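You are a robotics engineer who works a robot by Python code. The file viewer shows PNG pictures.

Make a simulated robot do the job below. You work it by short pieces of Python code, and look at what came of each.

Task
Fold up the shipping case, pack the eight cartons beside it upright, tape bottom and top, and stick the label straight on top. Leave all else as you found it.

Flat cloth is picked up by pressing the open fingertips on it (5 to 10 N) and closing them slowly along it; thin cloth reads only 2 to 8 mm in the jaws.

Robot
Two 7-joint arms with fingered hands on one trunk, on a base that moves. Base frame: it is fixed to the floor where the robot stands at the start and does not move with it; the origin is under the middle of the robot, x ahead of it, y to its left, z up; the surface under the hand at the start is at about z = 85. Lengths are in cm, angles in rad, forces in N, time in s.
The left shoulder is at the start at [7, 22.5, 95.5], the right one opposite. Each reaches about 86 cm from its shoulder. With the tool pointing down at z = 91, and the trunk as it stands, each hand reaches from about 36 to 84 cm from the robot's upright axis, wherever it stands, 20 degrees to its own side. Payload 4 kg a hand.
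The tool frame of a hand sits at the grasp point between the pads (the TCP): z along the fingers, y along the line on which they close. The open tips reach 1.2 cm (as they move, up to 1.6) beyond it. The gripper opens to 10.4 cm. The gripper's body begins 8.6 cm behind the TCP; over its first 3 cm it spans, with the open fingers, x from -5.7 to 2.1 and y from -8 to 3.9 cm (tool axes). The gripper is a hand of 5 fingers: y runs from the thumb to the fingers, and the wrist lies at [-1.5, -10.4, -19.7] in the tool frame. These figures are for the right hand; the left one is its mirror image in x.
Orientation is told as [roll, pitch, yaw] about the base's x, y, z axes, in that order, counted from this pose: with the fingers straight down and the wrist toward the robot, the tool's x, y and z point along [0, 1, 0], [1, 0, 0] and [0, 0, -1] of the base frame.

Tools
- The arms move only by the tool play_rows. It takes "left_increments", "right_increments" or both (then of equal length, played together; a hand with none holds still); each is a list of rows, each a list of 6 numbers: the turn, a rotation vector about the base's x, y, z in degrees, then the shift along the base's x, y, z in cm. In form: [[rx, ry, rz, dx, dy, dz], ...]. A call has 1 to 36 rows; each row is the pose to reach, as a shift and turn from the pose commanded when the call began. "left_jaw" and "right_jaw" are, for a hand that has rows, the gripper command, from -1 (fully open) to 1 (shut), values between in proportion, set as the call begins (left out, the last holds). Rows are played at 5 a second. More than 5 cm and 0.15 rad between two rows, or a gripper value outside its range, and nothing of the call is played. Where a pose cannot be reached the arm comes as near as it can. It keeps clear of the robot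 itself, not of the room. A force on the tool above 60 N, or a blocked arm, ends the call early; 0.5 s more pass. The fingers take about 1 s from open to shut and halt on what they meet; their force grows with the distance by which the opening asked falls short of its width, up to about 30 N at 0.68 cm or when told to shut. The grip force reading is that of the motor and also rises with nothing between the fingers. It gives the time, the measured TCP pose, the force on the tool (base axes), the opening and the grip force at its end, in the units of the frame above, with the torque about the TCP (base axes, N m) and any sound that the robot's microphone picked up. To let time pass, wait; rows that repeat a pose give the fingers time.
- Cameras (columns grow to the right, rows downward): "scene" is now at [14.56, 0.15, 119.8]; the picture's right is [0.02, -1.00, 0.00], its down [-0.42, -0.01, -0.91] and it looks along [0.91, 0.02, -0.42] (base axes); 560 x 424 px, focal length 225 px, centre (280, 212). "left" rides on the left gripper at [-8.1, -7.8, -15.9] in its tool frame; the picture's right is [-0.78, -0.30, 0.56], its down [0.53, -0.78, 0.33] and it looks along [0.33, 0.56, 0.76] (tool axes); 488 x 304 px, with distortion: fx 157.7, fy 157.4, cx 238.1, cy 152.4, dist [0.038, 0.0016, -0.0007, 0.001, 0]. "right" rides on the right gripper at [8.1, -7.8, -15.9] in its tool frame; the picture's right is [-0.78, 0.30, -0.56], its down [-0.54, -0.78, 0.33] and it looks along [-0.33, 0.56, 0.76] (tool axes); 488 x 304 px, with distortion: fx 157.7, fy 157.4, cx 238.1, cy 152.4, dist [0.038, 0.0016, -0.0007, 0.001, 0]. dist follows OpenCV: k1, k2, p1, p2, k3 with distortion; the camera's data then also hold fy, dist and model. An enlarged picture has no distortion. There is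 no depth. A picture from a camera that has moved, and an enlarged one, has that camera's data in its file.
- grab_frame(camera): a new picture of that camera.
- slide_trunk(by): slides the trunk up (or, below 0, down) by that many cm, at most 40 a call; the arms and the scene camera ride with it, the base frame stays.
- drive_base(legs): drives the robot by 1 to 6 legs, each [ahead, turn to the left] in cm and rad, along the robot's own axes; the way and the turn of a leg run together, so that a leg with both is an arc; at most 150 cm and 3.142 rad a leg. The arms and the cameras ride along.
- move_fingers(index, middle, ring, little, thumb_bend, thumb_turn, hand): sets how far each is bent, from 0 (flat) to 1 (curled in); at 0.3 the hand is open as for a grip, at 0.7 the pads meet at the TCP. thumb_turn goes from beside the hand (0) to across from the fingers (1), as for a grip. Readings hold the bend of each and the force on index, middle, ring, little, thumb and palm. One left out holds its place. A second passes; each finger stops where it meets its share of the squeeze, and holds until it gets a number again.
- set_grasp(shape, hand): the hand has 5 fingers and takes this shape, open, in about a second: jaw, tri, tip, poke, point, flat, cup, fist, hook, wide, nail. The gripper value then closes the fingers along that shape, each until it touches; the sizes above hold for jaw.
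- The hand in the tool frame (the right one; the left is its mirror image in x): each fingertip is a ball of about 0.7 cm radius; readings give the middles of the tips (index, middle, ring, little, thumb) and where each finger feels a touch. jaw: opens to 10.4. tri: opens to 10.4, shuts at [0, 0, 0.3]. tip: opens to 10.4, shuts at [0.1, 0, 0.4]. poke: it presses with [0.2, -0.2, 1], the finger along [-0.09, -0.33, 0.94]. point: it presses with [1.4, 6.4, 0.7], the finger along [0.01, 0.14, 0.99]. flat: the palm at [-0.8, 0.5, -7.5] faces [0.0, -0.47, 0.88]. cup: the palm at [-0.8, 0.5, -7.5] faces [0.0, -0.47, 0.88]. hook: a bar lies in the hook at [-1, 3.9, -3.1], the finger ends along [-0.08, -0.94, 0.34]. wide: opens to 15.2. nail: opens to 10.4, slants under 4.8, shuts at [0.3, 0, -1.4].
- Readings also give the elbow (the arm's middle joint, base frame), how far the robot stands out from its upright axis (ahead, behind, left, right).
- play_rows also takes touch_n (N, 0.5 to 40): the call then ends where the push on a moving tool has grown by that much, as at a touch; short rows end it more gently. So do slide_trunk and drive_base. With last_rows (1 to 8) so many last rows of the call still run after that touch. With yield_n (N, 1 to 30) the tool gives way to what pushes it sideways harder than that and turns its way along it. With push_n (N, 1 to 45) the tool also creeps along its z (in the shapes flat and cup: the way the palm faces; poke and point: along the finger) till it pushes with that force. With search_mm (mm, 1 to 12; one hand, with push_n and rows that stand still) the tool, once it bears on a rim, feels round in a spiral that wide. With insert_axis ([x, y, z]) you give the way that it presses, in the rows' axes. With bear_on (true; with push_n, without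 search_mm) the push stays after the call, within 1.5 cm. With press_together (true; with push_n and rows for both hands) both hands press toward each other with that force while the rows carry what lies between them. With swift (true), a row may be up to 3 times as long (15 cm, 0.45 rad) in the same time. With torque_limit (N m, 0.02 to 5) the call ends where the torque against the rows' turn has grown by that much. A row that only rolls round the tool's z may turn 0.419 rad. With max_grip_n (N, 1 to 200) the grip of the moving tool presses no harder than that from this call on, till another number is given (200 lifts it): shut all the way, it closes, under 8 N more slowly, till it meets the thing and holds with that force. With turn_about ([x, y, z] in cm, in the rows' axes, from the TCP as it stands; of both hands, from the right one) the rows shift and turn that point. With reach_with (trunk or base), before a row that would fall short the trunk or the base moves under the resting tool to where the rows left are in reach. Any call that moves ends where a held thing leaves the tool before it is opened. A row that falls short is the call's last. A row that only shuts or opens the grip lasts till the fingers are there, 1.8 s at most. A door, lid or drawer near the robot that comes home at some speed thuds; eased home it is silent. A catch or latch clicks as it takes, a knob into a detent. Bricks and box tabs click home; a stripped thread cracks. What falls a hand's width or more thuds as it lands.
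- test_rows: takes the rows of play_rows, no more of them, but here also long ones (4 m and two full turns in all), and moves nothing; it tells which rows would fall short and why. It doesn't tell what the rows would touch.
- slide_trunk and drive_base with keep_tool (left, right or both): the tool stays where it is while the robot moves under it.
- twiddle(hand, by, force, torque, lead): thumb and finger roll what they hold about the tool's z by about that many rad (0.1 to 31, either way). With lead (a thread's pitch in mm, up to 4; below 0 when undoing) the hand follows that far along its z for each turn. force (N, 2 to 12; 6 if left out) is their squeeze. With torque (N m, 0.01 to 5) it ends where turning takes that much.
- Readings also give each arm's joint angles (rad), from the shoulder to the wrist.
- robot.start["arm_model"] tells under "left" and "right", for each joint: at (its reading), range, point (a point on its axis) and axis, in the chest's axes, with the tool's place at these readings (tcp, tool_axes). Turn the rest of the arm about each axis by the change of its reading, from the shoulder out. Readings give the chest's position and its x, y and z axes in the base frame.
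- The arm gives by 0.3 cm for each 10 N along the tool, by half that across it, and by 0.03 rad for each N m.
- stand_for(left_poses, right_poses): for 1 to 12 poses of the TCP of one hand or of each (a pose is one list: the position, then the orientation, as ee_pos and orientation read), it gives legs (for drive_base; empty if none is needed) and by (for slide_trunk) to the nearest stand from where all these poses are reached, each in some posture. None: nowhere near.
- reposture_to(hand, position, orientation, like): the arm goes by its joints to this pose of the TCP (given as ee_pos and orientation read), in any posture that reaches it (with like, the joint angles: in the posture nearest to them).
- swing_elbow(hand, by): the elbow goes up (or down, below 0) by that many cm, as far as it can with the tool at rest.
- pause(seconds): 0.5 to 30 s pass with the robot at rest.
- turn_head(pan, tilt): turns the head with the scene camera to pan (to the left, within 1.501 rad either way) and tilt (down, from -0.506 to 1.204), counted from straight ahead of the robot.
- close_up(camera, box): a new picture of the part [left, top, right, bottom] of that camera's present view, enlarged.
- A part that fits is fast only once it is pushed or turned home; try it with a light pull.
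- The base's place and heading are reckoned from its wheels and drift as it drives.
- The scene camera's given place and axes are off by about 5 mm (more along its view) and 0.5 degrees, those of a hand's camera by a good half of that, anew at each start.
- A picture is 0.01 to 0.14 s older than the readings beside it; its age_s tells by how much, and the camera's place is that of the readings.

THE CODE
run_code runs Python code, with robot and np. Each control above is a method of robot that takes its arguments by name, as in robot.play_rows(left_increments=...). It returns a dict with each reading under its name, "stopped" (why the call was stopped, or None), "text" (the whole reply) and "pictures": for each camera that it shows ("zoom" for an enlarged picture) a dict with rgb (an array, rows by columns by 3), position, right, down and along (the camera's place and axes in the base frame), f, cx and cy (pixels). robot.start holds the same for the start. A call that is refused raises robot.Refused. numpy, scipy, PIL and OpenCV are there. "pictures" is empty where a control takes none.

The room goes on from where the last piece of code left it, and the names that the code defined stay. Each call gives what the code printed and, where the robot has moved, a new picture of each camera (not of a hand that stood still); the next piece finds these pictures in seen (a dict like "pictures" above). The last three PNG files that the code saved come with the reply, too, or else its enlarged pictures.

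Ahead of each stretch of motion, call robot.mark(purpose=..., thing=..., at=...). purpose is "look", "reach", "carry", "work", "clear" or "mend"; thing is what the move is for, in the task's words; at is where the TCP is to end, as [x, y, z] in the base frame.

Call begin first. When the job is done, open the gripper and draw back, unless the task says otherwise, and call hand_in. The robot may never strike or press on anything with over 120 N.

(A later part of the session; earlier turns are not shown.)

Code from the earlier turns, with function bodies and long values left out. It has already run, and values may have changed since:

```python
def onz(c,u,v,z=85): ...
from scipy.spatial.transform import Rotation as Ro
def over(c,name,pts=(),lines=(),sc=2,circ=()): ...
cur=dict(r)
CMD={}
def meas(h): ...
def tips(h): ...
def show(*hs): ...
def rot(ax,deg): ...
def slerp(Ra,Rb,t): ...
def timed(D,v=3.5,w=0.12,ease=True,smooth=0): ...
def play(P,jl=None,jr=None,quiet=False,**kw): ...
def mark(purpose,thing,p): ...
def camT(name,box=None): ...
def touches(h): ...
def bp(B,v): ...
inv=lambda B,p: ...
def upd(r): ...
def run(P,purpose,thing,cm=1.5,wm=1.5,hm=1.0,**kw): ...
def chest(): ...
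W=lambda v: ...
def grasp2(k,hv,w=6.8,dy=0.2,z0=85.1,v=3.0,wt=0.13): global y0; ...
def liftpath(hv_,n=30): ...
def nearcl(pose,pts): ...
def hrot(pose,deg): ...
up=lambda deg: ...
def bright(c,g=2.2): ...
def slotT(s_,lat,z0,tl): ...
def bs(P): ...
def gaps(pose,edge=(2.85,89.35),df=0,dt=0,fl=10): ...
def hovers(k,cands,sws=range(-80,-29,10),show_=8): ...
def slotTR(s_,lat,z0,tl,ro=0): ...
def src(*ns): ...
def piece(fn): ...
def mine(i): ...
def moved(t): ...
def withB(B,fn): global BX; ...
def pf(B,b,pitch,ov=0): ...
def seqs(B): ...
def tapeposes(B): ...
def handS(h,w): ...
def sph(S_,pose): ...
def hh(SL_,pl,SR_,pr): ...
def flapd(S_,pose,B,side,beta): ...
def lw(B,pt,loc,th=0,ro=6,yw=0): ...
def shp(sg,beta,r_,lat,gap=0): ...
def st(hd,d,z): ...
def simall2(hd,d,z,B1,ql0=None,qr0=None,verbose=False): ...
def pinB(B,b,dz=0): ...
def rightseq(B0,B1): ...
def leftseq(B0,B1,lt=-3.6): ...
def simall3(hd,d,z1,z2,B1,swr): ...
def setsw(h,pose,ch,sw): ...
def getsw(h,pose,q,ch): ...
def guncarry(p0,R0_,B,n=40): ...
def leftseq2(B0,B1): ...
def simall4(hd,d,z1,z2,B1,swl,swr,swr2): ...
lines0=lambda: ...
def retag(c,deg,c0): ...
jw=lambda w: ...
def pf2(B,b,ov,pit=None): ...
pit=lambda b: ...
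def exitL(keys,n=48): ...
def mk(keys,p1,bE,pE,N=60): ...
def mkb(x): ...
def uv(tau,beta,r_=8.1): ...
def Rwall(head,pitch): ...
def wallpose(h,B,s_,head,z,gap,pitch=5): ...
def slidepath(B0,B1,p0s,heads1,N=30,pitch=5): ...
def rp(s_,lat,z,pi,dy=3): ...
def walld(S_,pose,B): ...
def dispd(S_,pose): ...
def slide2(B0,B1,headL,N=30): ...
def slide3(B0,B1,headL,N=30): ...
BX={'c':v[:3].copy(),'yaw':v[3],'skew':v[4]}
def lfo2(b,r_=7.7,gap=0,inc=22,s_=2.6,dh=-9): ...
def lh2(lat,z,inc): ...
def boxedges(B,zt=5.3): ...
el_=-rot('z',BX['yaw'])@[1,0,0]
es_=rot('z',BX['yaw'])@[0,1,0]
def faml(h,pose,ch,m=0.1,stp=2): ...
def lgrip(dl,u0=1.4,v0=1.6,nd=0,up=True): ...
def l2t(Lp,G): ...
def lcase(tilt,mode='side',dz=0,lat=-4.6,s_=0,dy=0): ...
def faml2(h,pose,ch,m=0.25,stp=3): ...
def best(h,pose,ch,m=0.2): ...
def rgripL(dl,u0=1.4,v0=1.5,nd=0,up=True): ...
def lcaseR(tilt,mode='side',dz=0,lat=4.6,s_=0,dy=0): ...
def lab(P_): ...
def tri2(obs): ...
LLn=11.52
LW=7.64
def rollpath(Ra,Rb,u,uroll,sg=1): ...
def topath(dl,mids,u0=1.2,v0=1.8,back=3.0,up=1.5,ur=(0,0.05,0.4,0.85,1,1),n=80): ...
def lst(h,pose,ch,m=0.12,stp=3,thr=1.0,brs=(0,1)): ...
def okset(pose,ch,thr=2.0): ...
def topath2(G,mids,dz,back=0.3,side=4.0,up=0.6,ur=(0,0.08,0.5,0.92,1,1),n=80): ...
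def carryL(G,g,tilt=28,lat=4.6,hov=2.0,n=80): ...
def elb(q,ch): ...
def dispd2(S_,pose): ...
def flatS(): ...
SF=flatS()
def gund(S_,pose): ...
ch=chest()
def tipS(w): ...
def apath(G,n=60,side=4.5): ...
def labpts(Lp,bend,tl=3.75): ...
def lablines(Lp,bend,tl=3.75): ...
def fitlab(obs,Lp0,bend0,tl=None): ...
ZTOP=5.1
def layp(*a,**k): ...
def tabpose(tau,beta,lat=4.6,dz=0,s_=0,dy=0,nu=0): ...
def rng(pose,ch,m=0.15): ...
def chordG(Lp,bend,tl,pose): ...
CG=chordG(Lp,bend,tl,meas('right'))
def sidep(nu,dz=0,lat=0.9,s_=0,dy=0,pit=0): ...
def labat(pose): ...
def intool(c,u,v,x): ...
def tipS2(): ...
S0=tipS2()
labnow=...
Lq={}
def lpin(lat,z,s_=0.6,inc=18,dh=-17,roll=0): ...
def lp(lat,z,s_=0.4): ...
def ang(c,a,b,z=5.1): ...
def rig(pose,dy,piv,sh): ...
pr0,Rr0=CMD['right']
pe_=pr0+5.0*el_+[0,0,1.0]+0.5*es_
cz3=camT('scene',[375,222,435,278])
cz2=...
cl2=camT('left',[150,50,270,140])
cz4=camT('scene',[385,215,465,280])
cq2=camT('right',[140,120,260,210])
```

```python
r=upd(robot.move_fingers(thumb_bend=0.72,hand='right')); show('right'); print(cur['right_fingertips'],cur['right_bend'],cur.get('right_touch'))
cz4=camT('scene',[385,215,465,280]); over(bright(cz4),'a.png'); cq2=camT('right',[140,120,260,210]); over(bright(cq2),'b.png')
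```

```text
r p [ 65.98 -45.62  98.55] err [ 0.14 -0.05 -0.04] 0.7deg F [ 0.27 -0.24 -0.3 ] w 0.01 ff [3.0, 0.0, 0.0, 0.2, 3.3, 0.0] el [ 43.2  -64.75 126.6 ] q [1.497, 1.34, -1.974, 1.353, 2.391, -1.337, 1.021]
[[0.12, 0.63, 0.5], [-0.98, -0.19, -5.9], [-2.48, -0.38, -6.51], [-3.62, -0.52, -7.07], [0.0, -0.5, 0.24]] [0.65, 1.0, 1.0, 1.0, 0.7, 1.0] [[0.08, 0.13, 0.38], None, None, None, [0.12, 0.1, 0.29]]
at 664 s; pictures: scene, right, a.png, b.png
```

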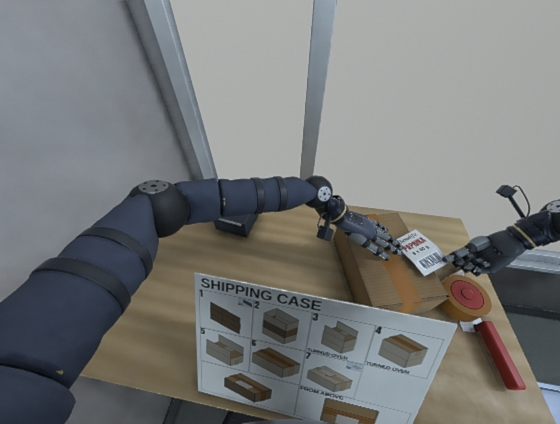

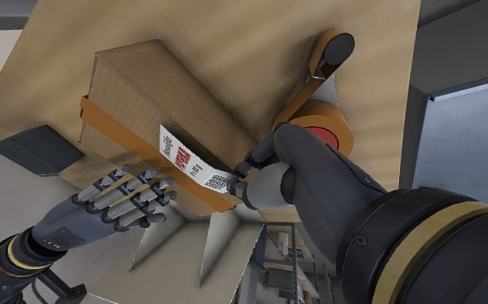

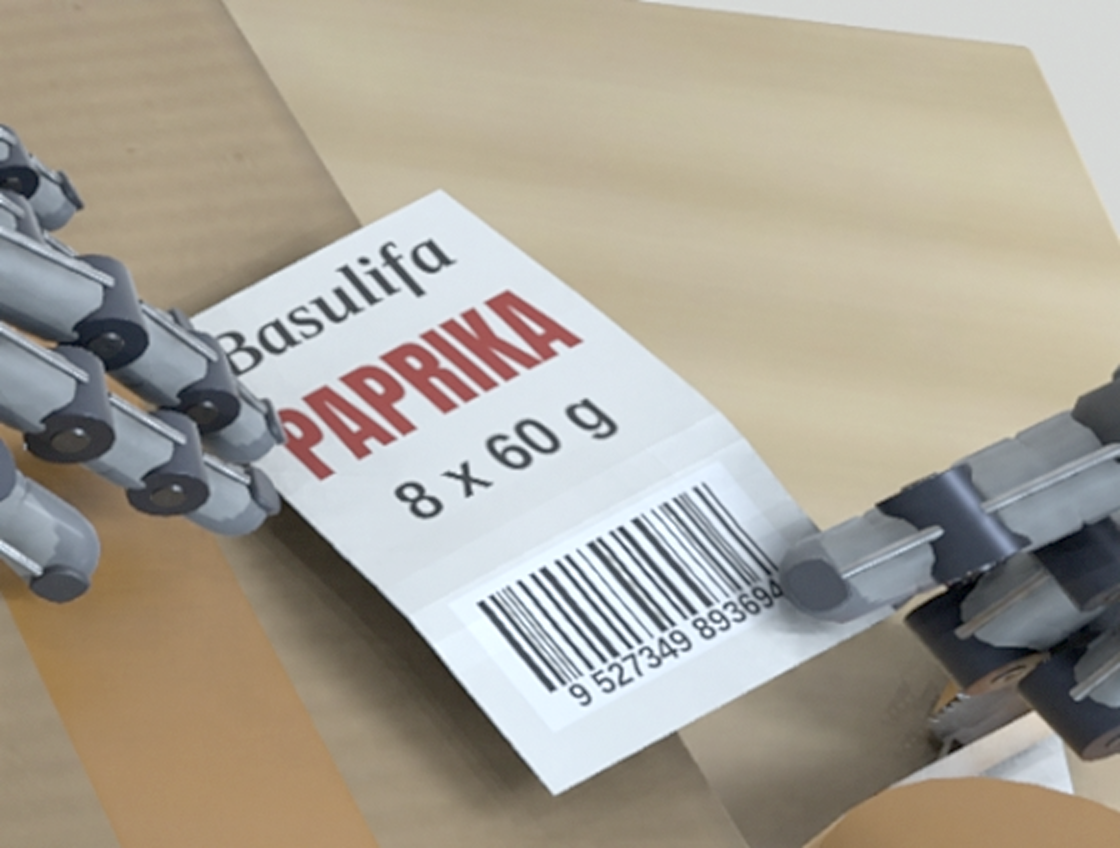

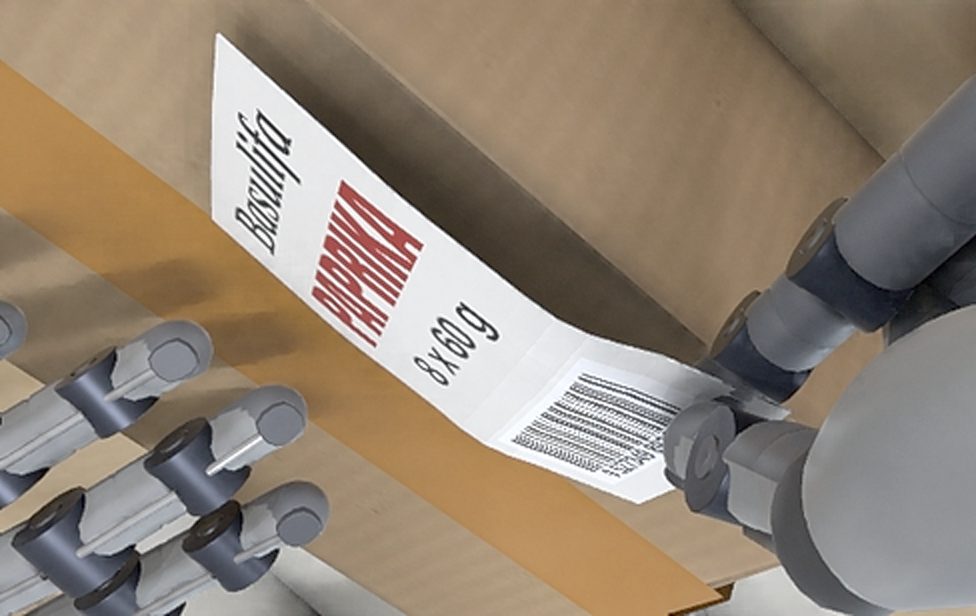

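```python
obs=[('FR',cz4,440,189,.7),('NL',cz4,554,796,.7),('KL',cz4,405,610,.3),('KR',cz4,730,422,.3),('FR',cq2,218,33,.7),('FL',cq2,212,218,.7),('KL',cq2,485,445,.3),('KR',cq2,560,320,.3),('NL',cq2,638,504,.7),('NR',cq2,789,416,.5)]
Lp,bend,tl=fitlab(obs,labnow(),20)
q=labpts(Lp,bend,tl); print({k:inv(BX,v).round(2).tolist() for k,v in q.items()})
over(bright(cq2),'b.png',lines=lablines(Lp,bend,tl)); over(bright(cz4),'a.png',lines=lablines(Lp,bend,tl))
p,Rm=meas('right'); LG=(Lp[1].T@(p-Lp[0]),Lp[1].T@Rm); CGo=CG; CG=chordG(Lp,bend,tl,meas('right')); print(CG)
for nu in (16,18,20,22,25):
    x=sidep(nu,lat=0.5); print(nu,walld(S0,x,BX),inv(BX,x[0]),np.degrees(Ro.from_matrix(x[1]@CMD['right'][1].T).as_rotvec()),rng(x,ch))
```

```text
labfit [-0.74  0.35 -0.38  1.66  7.2  11.4  19.7   4.13] res 1.8
{'NL': [7.67, 5.27, 6.41], 'NR': [5.65, 12.42, 8.23], 'KL': [3.76, 4.04, 6.92], 'KR': [1.74, 11.18, 8.74], 'FL': [-3.29, 2.44, 5.37], 'FR': [-5.31, 9.58, 7.19]}
(array([-4.86, -6.73,  0.17]), array([[ 0.98,  0.13,  0.16],
       [-0.16,  0.02,  0.99],
       [ 0.13, -0.99,  0.04]]))
16 0.1 [4.86 6.93 7.12] [ -0.25  -5.69 -14.92] (-50, 20, [-0.2, 1.1, 0.1, 1.7, 1.8, -1.4, 1.5])
18 0.3 [4.86 6.85 7.34] [ -2.07  -6.52 -14.83] (-50, 20, [-0.2, 1.1, 0.1, 1.7, 1.8, -1.4, 1.5])
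20 0.6 [4.86 6.77 7.56] [ -3.9   -7.35 -14.73] (-50, 15, [-0.2, 1.2, 0.1, 1.8, 1.8, -1.4, 1.6])
22 0.8 [4.86 6.68 7.78] [ -5.72  -8.18 -14.63] (-50, 15, [-0.2, 1.2, 0.1, 1.8, 1.7, -1.4, 1.6])
25 1.3 [4.86 6.53 8.1 ] [ -8.46  -9.43 -14.48] (-50, 15, [-0.2, 1.2, 0.1, 1.8, 1.7, -1.4, 1.6])
at 664 s; pictures: b.png, a.png
```

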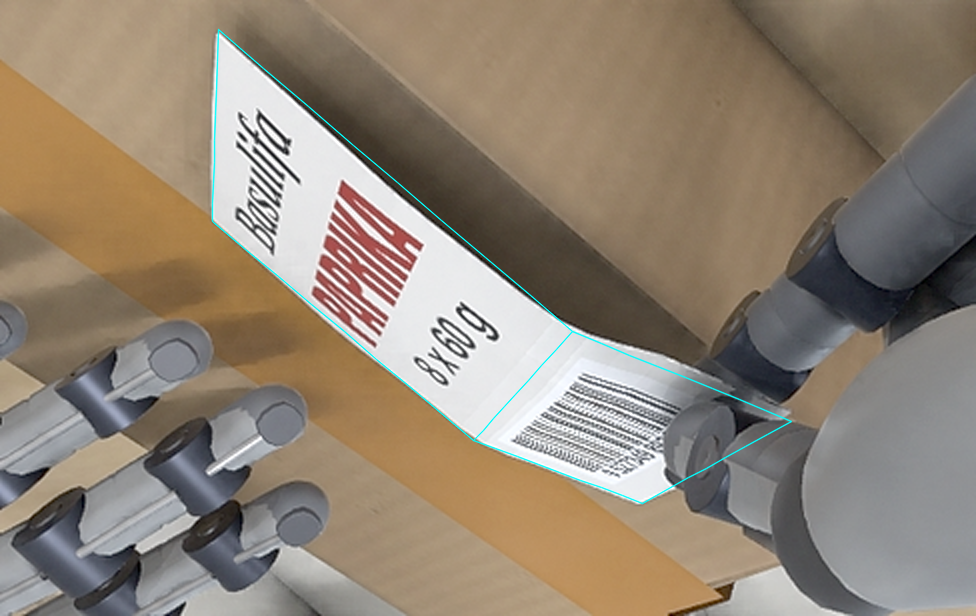

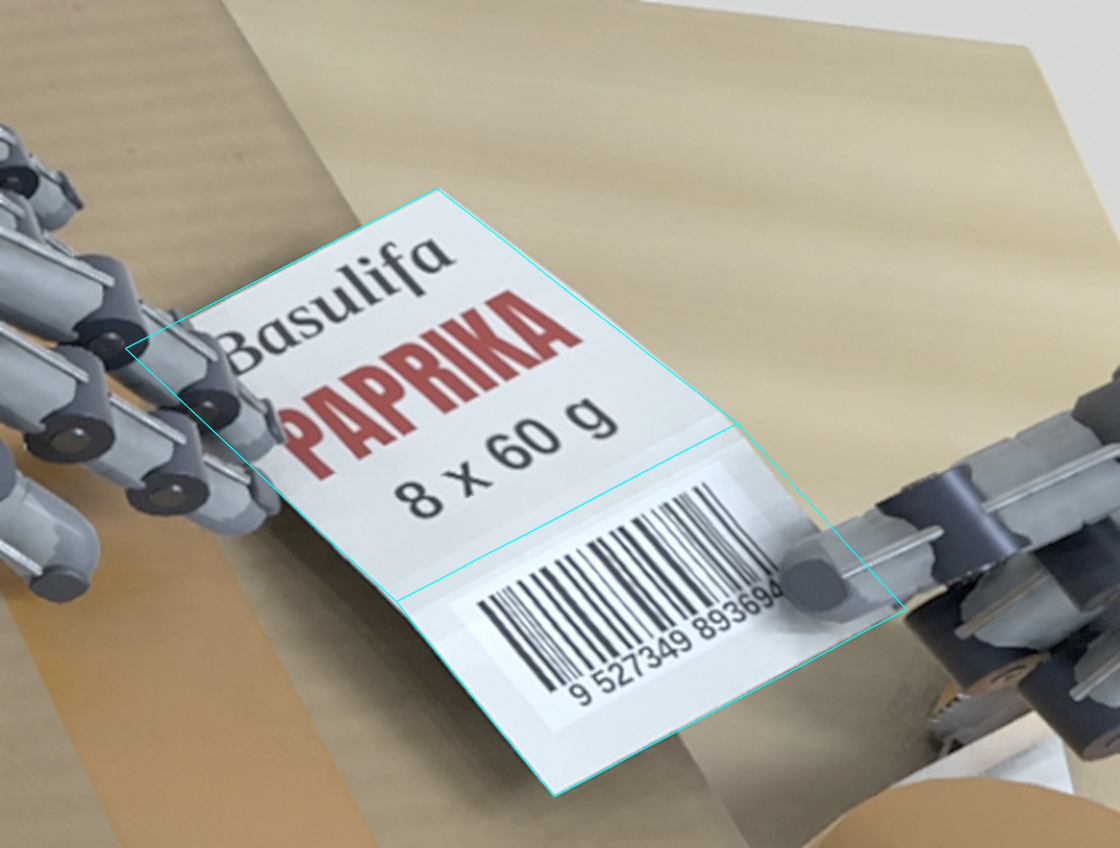

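```python
def flatp(nu,lat,dz=0,s_=0,dy=0,pit=0):
    Rl=rot('z',BX['yaw']-90+dy)@rot('y',pit)@rot('x',-nu); nl=bp(BX,[s_+LLn/2,lat,ZTOP+dz])
    return l2t((nl-Rl@np.array([-tl,LW/2,0]),Rl),LG)
for nu in (18,20,22): x=flatp(nu,0.45,pit=-2); print(nu,walld(S0,x,BX),inv(BX,x[0]),rng(x,ch))
tg=flatp(20,0.45,dz=0.1,pit=-2,s_=0.1)
p0,Ra=CMD['right']; print(inv(BX,p0))
DR=[(p0+(tg[0]-p0)*u+[0,0,0.5*np.sin(np.pi*u)],slerp(Ra,tg[1],min(1,u*1.15))) for u in np.linspace(0,1,40)]
P=timed({'right':DR},v=0.9,w=0.04); print(len(P['right']),[walld(S0,x,BX) for x in P['right']],min(hh(SF,meas('left'),S0,b) for b in P['right']))
r=run(P,'mend','label on top of the shipping case'); print(cur.get('right_touch'),cur['left_finger forces'])
cz2=camT('scene',[375,222,435,278]); over(bright(cz2),'a.png'); cq2=camT('right',[140,120,260,210]); over(bright(cq2),'b.png'); cl2=camT('left',[150,65,260,140]); over(bright(cl2),'c.png')
```

```text
18 0.3 [4.99 6.86 7.19] (-45, 20, [-0.0, 1.2, -0.1, 1.7, 1.8, -1.4, 1.7])
20 0.6 [5.   6.78 7.41] (-40, 20, [-0.0, 1.2, -0.1, 1.7, 1.8, -1.4, 1.7])
22 0.9 [5.   6.7  7.63] (-40, 15, [-0.1, 1.2, -0.1, 1.8, 1.8, -1.4, 1.8])
[ 5.2  11.23  8.14]
11 [2.4, 2.3, 2.3, 2.2, 2.2, 2.1, 2.0, 1.8, 1.5, 1.0, 0.7] 4.5
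right 0.1 card/wall/hand/err (16.3, 2.3, 20.7, 0.0) q_end [ 1.56  1.5  -1.99  1.74  2.15 -1.04  1.58] 
r p [ 64.88 -41.41  97.98] err [ 0.24 -0.12  0.02] 0.3deg F [-0.07  0.21  0.2 ] w 0.01 ff [3.0, 0.0, 0.1, 0.1, 2.7, 0.0] el [ 37.98 -66.78 126.91] q [1.543, 1.496, -1.967, 1.738, 2.147, -1.045, 1.583]
[[0.11, 0.37, 0.29], None, None, None, [0.13, 0.33, 0.31]] [0.0, 0.0, 0.0, 0.1, 0.0, 0.0]
at 666 s; pictures: scene, right, a.png, b.png, c.png
```

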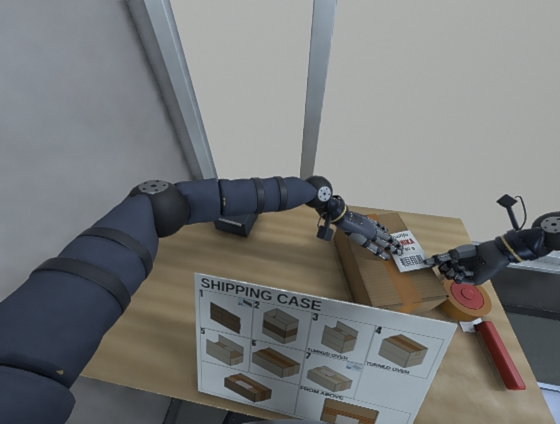

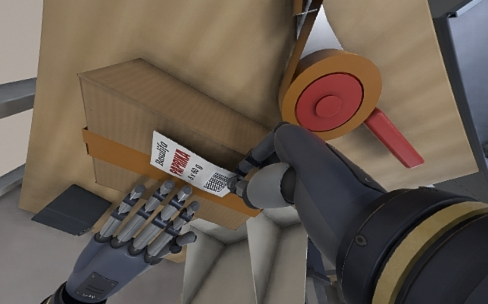

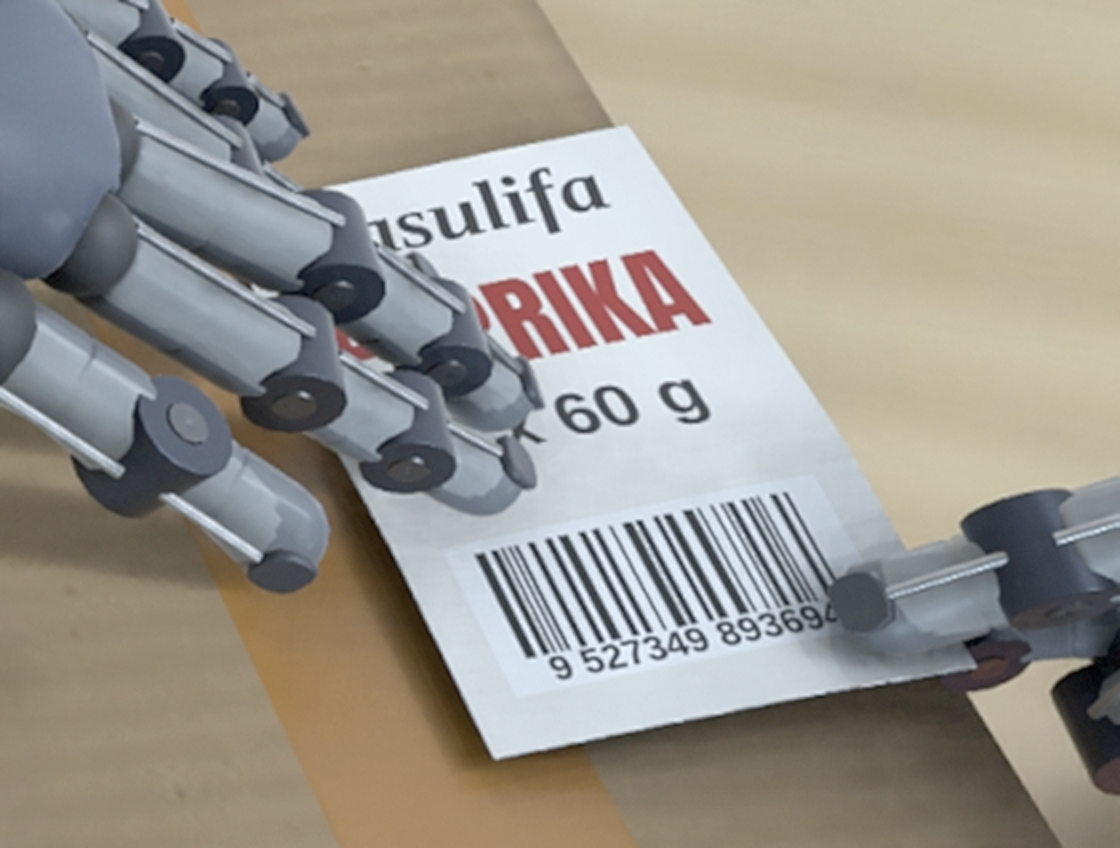

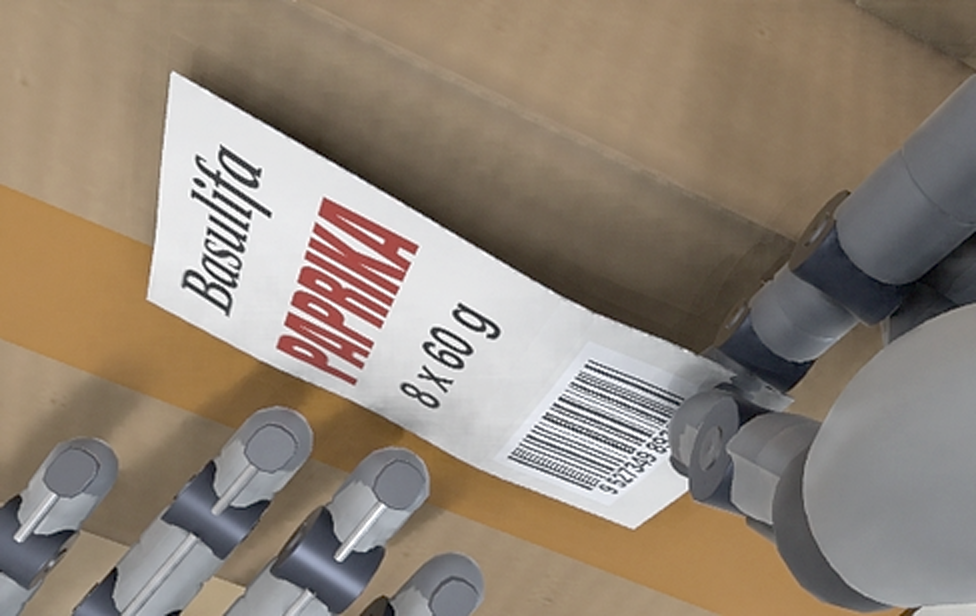

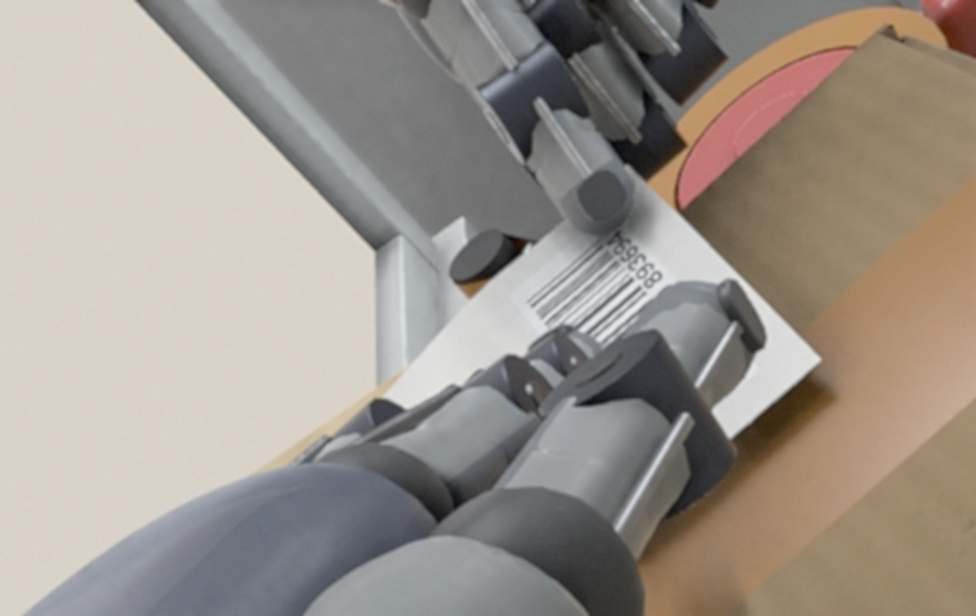

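```python
for k,ob in (('FR',[(cz2,626,125),(cq2,173,72)]),('NL',[(cz2,494,759),(cq2,634,528),(cl2,821,359)]),('NR',[(cz2,976,668),(cq2,793,400)]),('KL',[(cz2,365,505),(cq2,483,470)])):
    x,e=tri2(ob); Lq[k]=inv(BX,x); print(k,Lq[k],e)
for z in (5.1,5.3): print('FL by hand cam',inv(BX,onz(cq2,148/2,298/2,BX['c'][2]+z)))
print('tape by hand cam',ang(cq2,(0,186),(152,247)),ang(cq2,(0,341),(230,430)))
print('far edge scene', inv(BX,onz(cz2,330/2,187/2,BX['c'][2]+5.6)))
```

```text
FR [-5.65  8.22  6.59] 0.3
NL [5.63 0.56 5.63] 1.5
NR [5.74 7.93 7.28] 2.1
KL [1.39 0.39 5.85] 13.4
FL by hand cam [-5.78  0.86  5.1 ]
FL by hand cam [-5.71  1.12  5.3 ]
tape by hand cam (array([-8.82,  2.31]), array([-5.92,  2.39]), 1.5) (array([-8.52, -2.46]), array([-3.42, -2.45]), 0.15)
far edge scene [-5.58  2.86  5.6 ]
at 666 s; pictures: none, as the robot has not moved
```

```python
pr0=CMD['right']; pv=inv(BX,pr0[0])[:2]
us=(0.4,0.8,1,1,1,1,1)
P={'right':[rig(pr0,1.8*u,pv,np.array([0.0,-0.15,-0.2])*u) for u in us],'left':[lp(2.0,z) for z in (7.5,7.1,6.6,6.1,5.7,5.4,5.25)]}
print([walld(S0,x,BX) for x in P['right']])
r=run(P,'work','label on top of the shipping case',cm=2.0); print([None if t is None else inv(BX,t).round(2).tolist() for t in touches('left')],cur.get('right_touch'))
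cz2=camT('scene',[375,222,435,278]); over(bright(cz2),'a.png'); cq2=camT('right',[140,120,260,210]); over(bright(cq2),'b.png'); cl2=camT('left',[150,65,260,140]); over(bright(cl2),'c.png')
```

```text
[0.6, 0.5, 0.5, 0.5, 0.5, 0.5, 0.5]
right 0.1 card/wall/hand/err (16.9, 2.3, 20.7, 0.0) q_end [ 1.54  1.48 -1.97  1.73  2.16 -1.06  1.55] 
left 0.1 card/wall/hand/err (2.8, 21.5, 10.4, 0.0) q_end [ 1.29  0.02 -1.73  1.19  2.   -0.72 -0.78] 
r p [ 64.65 -41.2   97.66] err [ 0.06 -0.06 -0.1 ] 0.3deg F [ 0.32 -0.55 -0.2 ] w 0.01 ff [2.9, 0.0, 0.0, 0.0, 2.9, 0.0] el [ 38.94 -66.45 127.16] q [1.536, 1.478, -1.965, 1.723, 2.154, -1.056, 1.553]
l p [ 65.95 -25.09  92.94] err [ 0.1  -0.03  0.45] 0.3deg F [0.56 1.03 3.3 ] w 0.0 ff [0.0, 0.6, 2.0, 0.0, 0.1, 0.0] el [ 52.51  13.26 118.6 ] q [1.29, 0.016, -1.721, 1.194, 1.991, -0.733, -0.782]
[None, [0.31, 1.96, 5.12], [-1.89, 1.56, 5.16], None, None] [[0.11, 0.38, 0.34], None, None, None, [0.19, 0.26, 0.3]]
at 668 s; pictures: scene, left, a.png, b.png, c.png
```

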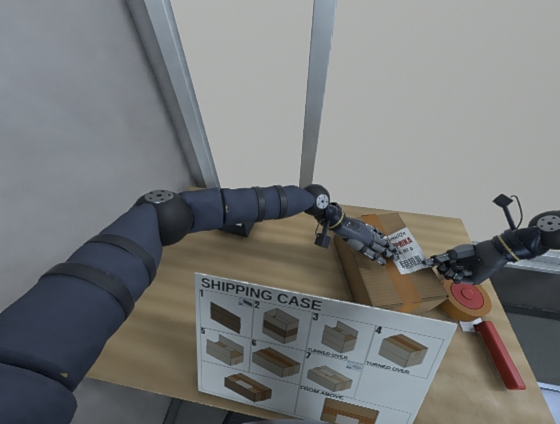

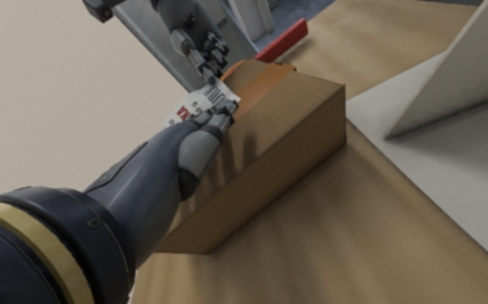

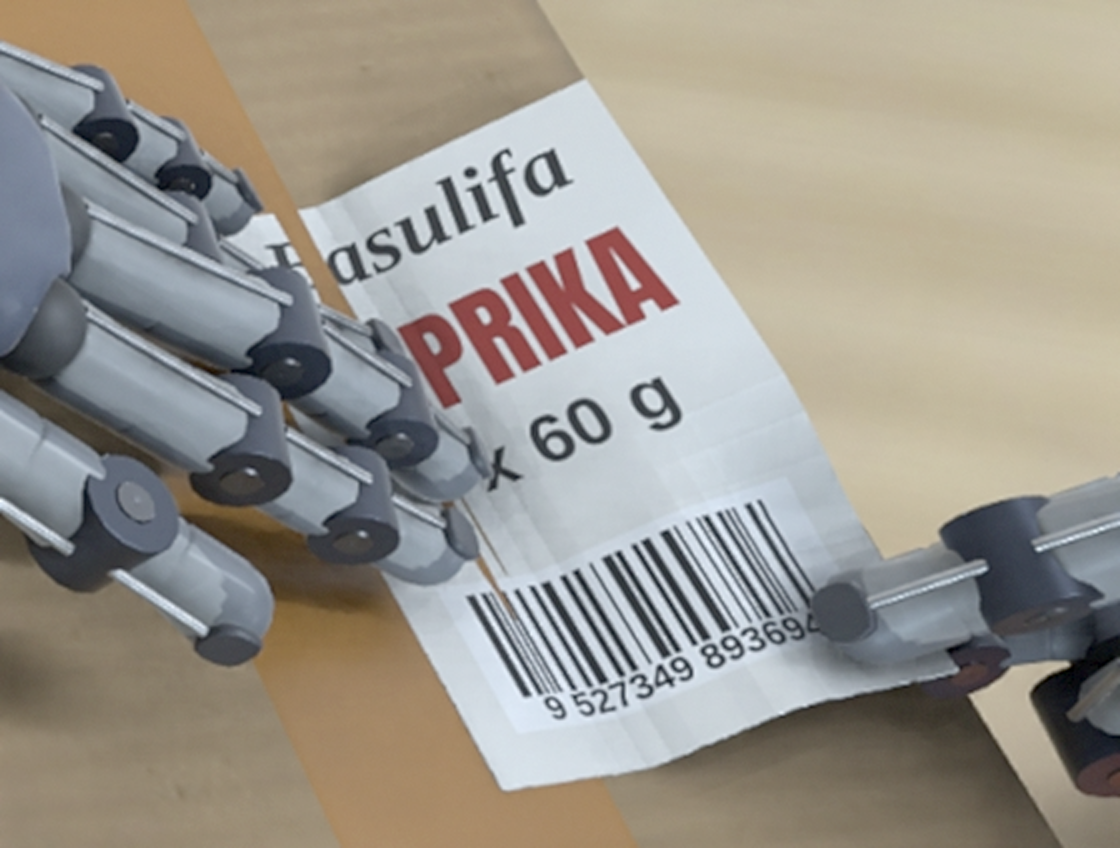

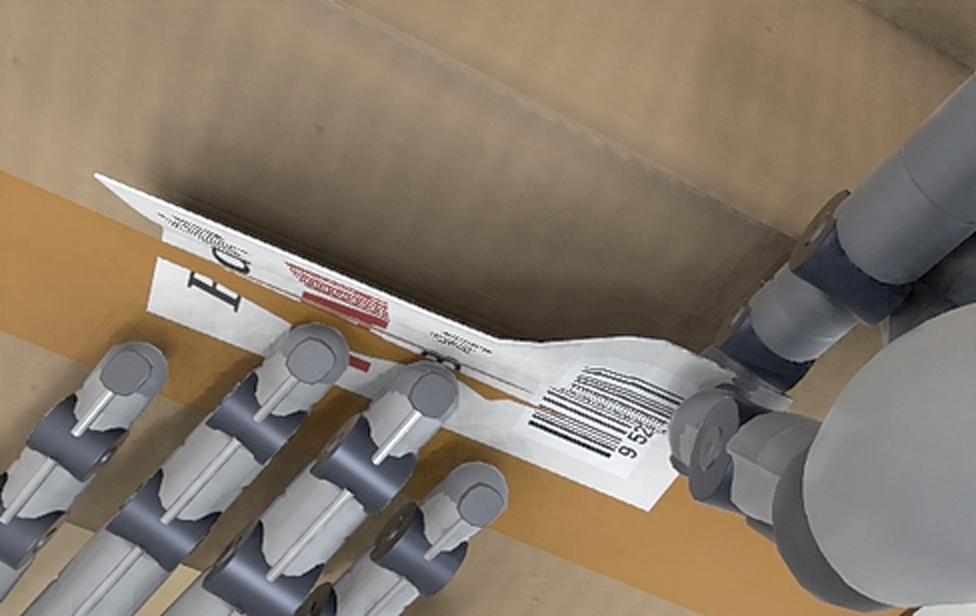

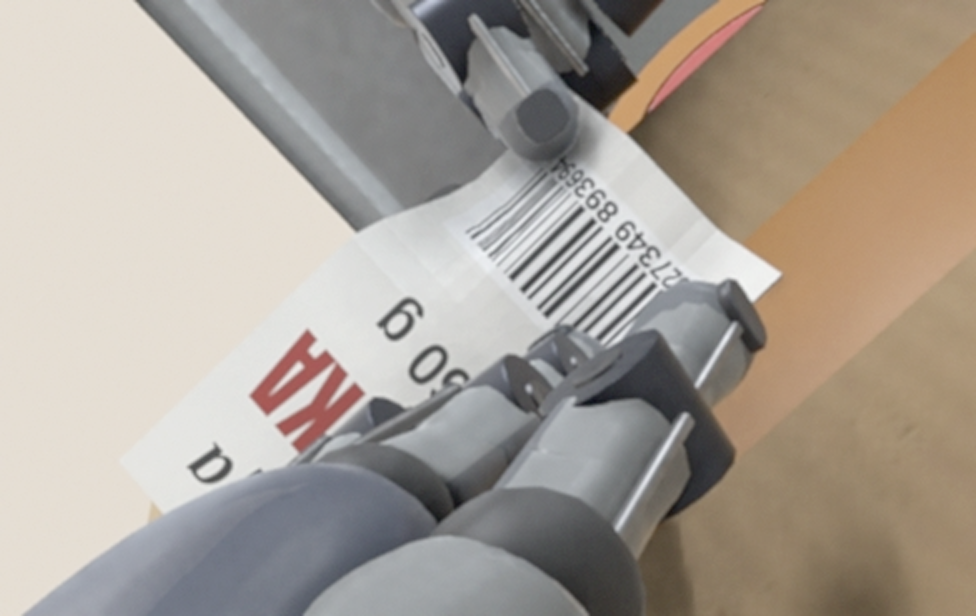

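```python
print('hand cam',ang(cq2,(146,309),(648,511),5.12),'tapeL',ang(cq2,(0,330),(690,606),5.12),'tapeR',ang(cq2,(0,171),(150,232),5.12))
print('scene',ang(cz2,(295,405),(502,790),5.12),'tapeR',ang(cz2,(189,0),(638,846),5.12))
```

```text
hand cam (array([-5.67,  0.02]), array([5.86, 0.44]), 2.11) tapeL (array([-8.36, -2.64]), array([ 8.46, -2.38]), 0.87) tapeR (array([-8.81,  2.13]), array([-5.99,  2.28]), 3.03)
scene (array([-1.41,  0.49]), array([6.02, 0.72]), 1.78) tapeR (array([-10.49,   2.37]), array([7.2 , 2.45]), 0.26)
at 668 s; pictures: none, as the robot has not moved
```

```python
def lp(lat,z,s_=0.4,inc=20,roll=-7,dh=-17): return lpin(lat,z,s_=s_,inc=inc,roll=roll,dh=dh)
P={'left':[lp(2.0,z,inc=i) for z,i in ((5.0,20.5),(4.65,21.5),(4.3,22.5),(4.0,23),(3.85,23),(3.85,23),(3.85,23))]}
r=run(P,'work','label on top of the shipping case',cm=1.8); show('right'); print([None if t is None else inv(BX,t).round(2).tolist() for t in touches('left')]); print(cur['text'][-100:])
cz2=camT('scene',[375,222,435,278]); over(bright(cz2),'a.png'); cq2=camT('right',[140,120,260,210]); over(bright(cq2),'b.png')
```

```text
left 0.1 card/wall/hand/err (2.6, 22.1, 10.9, 0.0) q_end [ 1.3  -0.01 -1.76  1.17  1.97 -0.74 -0.75] 
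l p [ 66.08 -25.14  92.58] err [ 0.23 -0.24  0.95] 2.5deg F [-0.16  1.64 12.9 ] w 0.0 ff [0.0, 9.1, 3.7, 0.0, 0.0, 0.0] el [ 52.06  13.02 118.5 ] q [1.293, 0.007, -1.726, 1.183, 1.979, -0.733, -0.77]
r p [ 64.77 -41.18  97.86] err [ 0.17 -0.04  0.1 ] 0.4deg F [ 1.45 -0.42 -0.1 ] w 0.01 ff [3.0, 0.1, 0.0, 0.0, 3.0, 0.1] el [ 38.94 -66.45 127.16] q [1.536, 1.477, -1.965, 1.723, 2.155, -1.056, 1.552]
[None, [0.18, 2.14, 4.99], [-2.18, 1.7, 4.88], None, None]
, [-0.3149, 0.9491, -0.0009], [-0.0013, 0.0005, 1.0]]
head pan, tilt: [0.002, 0.848]
stops so far: 3
at 670 s; pictures: scene, a.png, b.png
```

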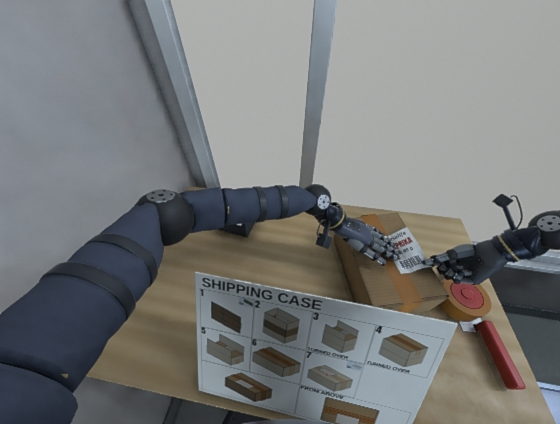

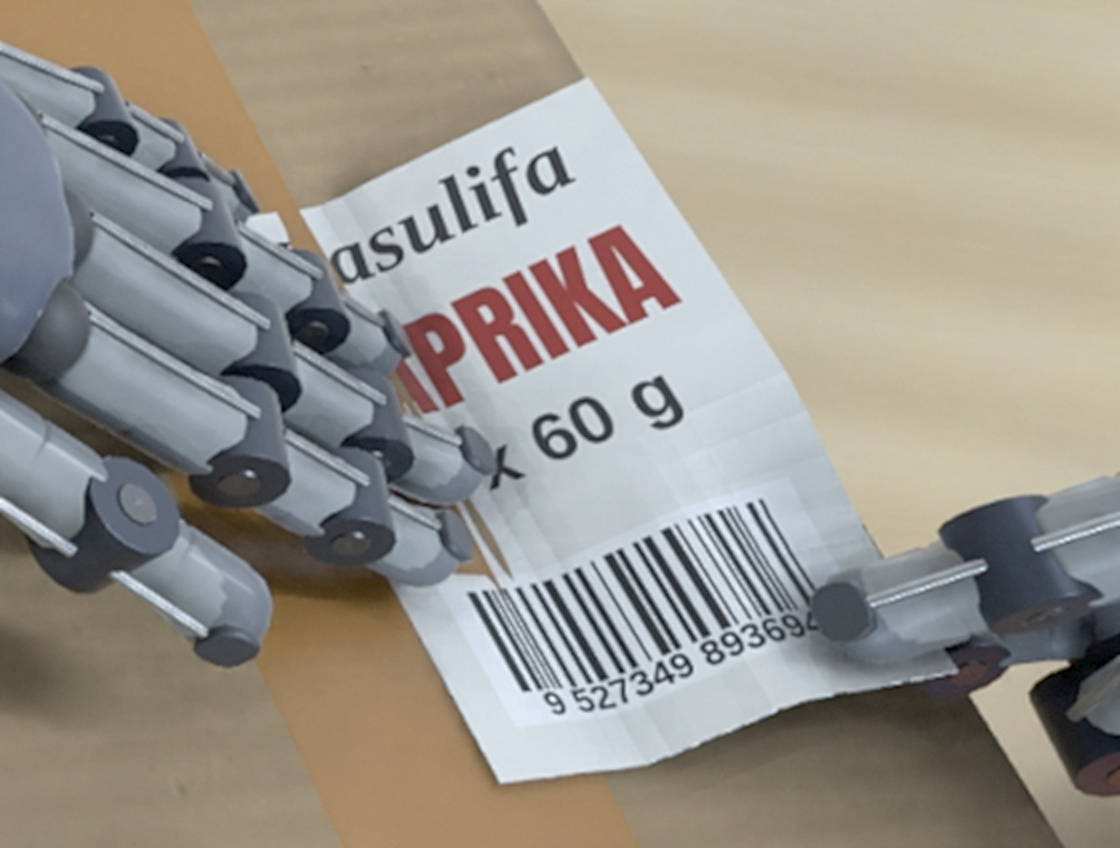

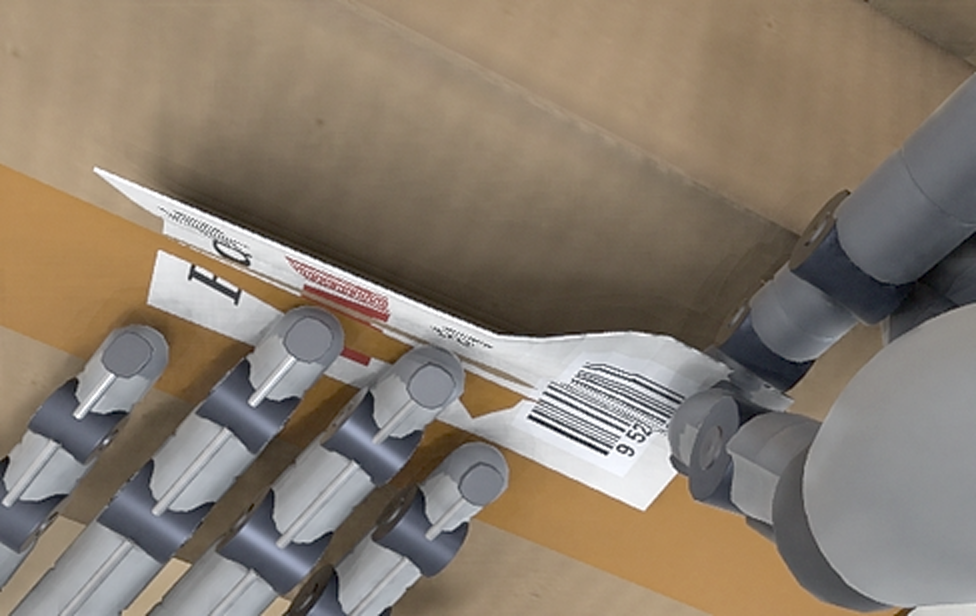

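```python
pr0,Rr0=CMD['right']; pe_=pr0+4.0*el_+0.6*es_+[0,0,-0.1]
mark('clear','label',pe_)
r=upd(robot.move_fingers(thumb_bend=0.5,hand='right')); show('right'); print(cur['right_fingertips'],cur['right_bend'])
if cur['right_finger forces'][4]<1:
    P={'right':[(pr0+(pe_-pr0)*u,Rr0) for u in (0.05,0.12,0.2,0.29,0.38)]}
    r=run(P,'clear','label',touch_n=9); show('left'); print(cur.get('right_touch'),cur['right_fingertips'][0])
cz2=camT('scene',[375,222,435,278]); over(bright(cz2),'a.png'); cq2=camT('right',[140,120,260,210]); over(bright(cq2),'b.png')
```

```text
r p [ 64.75 -41.18  97.58] err [ 0.15 -0.03 -0.18] 0.3deg F [0.34 0.25 0.6 ] w 2.25 ff [0.7, 0.0, 0.1, 0.0, 0.0, 0.1] el [ 38.82 -66.31 126.92] q [1.532, 1.477, -1.967, 1.719, 2.157, -1.054, 1.548]
[[0.19, 0.48, 0.36], [-0.98, -0.19, -5.9], [-2.48, -0.38, -6.51], [-3.62, -0.52, -7.07], [-0.3, -3.18, 0.44]] [0.67, 1.0, 1.0, 1.0, 0.55, 1.0]
right 0.1 card/wall/hand/err (17.0, 2.5, 20.9, 0.0) q_end [ 1.53  1.49 -1.96  1.68  2.18 -1.09  1.5 ] 
r p [ 64.86 -42.75  97.53] err [ 0.04 -0.09 -0.2 ] 0.3deg F [1.24 0.82 0.1 ] w 2.22 ff [0.0, 0.0, 0.0, 0.1, 0.0, 0.0] el [ 38.85 -66.78 126.81] q [1.525, 1.484, -1.958, 1.682, 2.173, -1.082, 1.508]
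l p [ 66.07 -25.31  92.68] err [ 0.22 -0.41  1.05] 2.2deg F [-0.65 -1.62 12.1 ] w 0.0 ff [0.1, 5.7, 5.6, 0.1, 0.0, 0.0] el [ 52.38  12.52 118.57] q [1.295, 0.003, -1.728, 1.182, 1.977, -0.735, -0.766]
None [0.16, 0.62, 0.48]
at 674 s; pictures: scene, right, a.png, b.png
```

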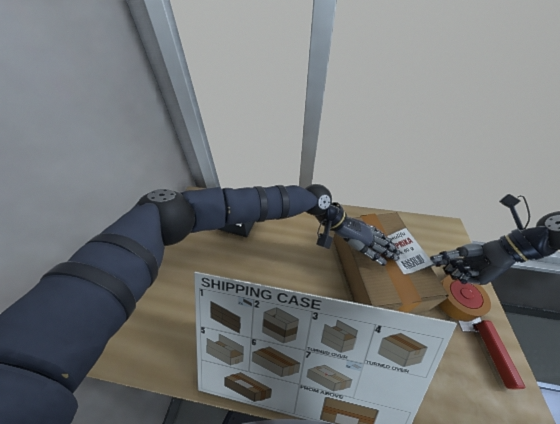

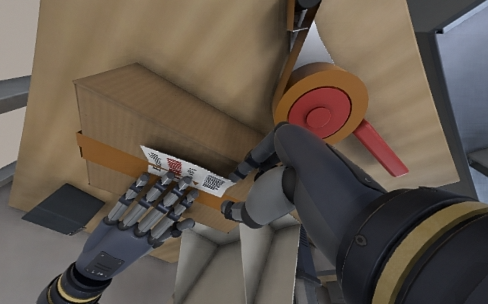

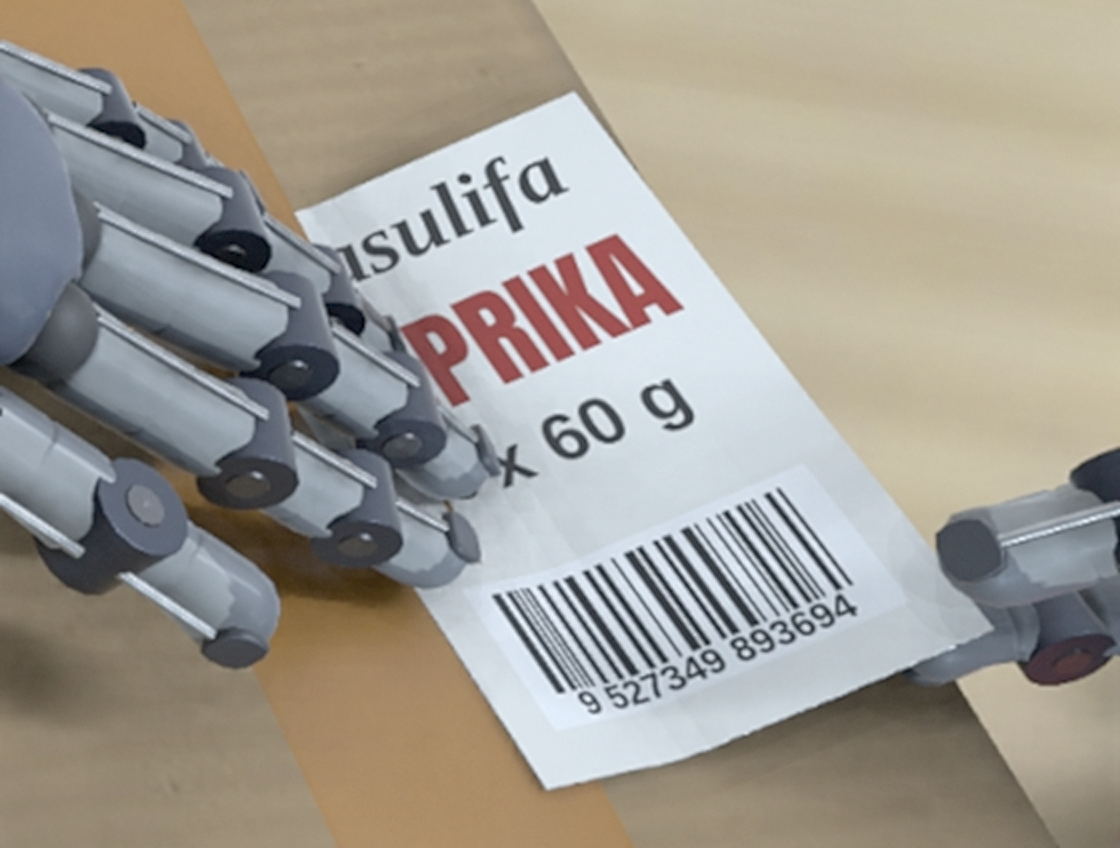

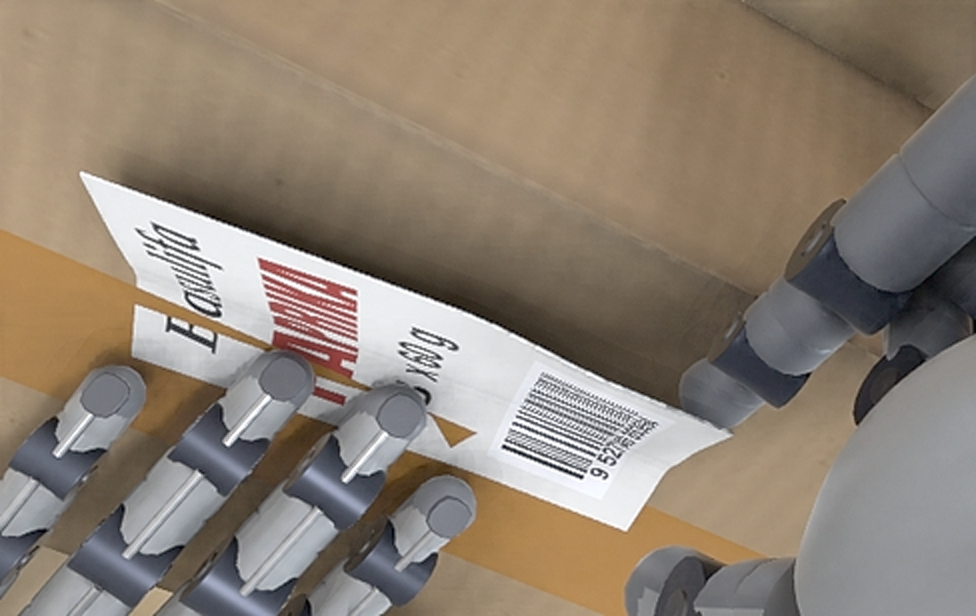

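```python
print('hand cam',ang(cq2,(132,355),(628,530),5.12),'tapeL',ang(cq2,(0,378),(700,616),5.12),'tapeR',ang(cq2,(0,230),(130,283),5.12))
print('scene',ang(cz2,(415,590),(546,790),5.12),'tapeR',ang(cz2,(184,0),(634,846),5.12))
for k,ob in (('FR',[(cz2,574,92),(cq2,80,172)]),('NL',[(cz2,546,790),(cq2,628,530)]),('NR',[(cz2,994,630),(cq2,732,432)]),('foldF',[(cz2,296,211),(cq2,135,287)])):
    x,e=tri2(ob); Lq[k]=inv(BX,x); print(k,Lq[k],e)
print([None if t is None else inv(BX,t).round(2).tolist() for t in touches('left')], inv(BX,tips('right')[0]))
```

```text
hand cam (array([-5.22,  0.07]), array([6.14, 1.21]), 5.71) tapeL (array([-7.71, -2.62]), array([ 9.18, -0.88]), 5.87) tapeR (array([-8.15,  2.2 ]), array([-5.62,  2.29]), 2.05)
scene (array([2.47, 1.01]), array([6.22, 1.49]), 7.24) tapeR (array([-10.41,   2.35]), array([7.32, 2.44]), 0.28)
FR [-6.    7.2   7.27] 2.1
NL [6.21 1.42 5.22] 2.9
NR [5.36 8.41 7.58] 4.0
foldF [-5.41  2.37  5.17] 2.5
[None, [0.25, 2.48, 5.12], [-2.13, 1.97, 5.04], None, None] [5.11 8.03 6.34]
at 674 s; pictures: none, as the robot has not moved
```

```python
pl0=lp(2.15,4.75,inc=22)
us=(0,0.15,0.45,0.75,1,1)
P={'left':[lp(2.08,4.3,inc=22.5)]+[rig(pl0,-6.0*u,(0.0,2.2),np.zeros(3)) for u in us]}
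r=run(P,'mend','label on top of the shipping case',cm=1.8); show('right'); print([None if t is None else inv(BX,t).round(2).tolist() for t in touches('left')],cur['left_torque'])
cz2=camT('scene',[375,222,435,278]); over(bright(cz2),'a.png'); cq2=camT('right',[140,120,260,210]); over(bright(cq2),'b.png')
```

```text
left 0.3 card/wall/hand/err (1.4, 22.6, 10.8, 0.0) q_end [ 1.27 -0.06 -1.68  1.03  2.04 -0.88 -0.95] UNSAFE
left 0.1 card/wall/hand/err (1.4, 22.6, 10.8, 0.0) q_end [ 1.27 -0.06 -1.68  1.03  2.04 -0.88 -0.95] UNSAFE
NOT PLAYED
r p [ 64.86 -42.75  97.53] err [ 0.04 -0.09 -0.2 ] 0.3deg F [1.24 0.82 0.1 ] w 2.22 ff [0.0, 0.0, 0.0, 0.1, 0.0, 0.0] el [ 38.85 -66.78 126.81] q [1.525, 1.484, -1.958, 1.682, 2.173, -1.082, 1.508]
[None, [0.25, 2.48, 5.12], [-2.13, 1.97, 5.04], None, None] [-0.98, -0.45, -0.03]
at 674 s; pictures: a.png, b.png
```

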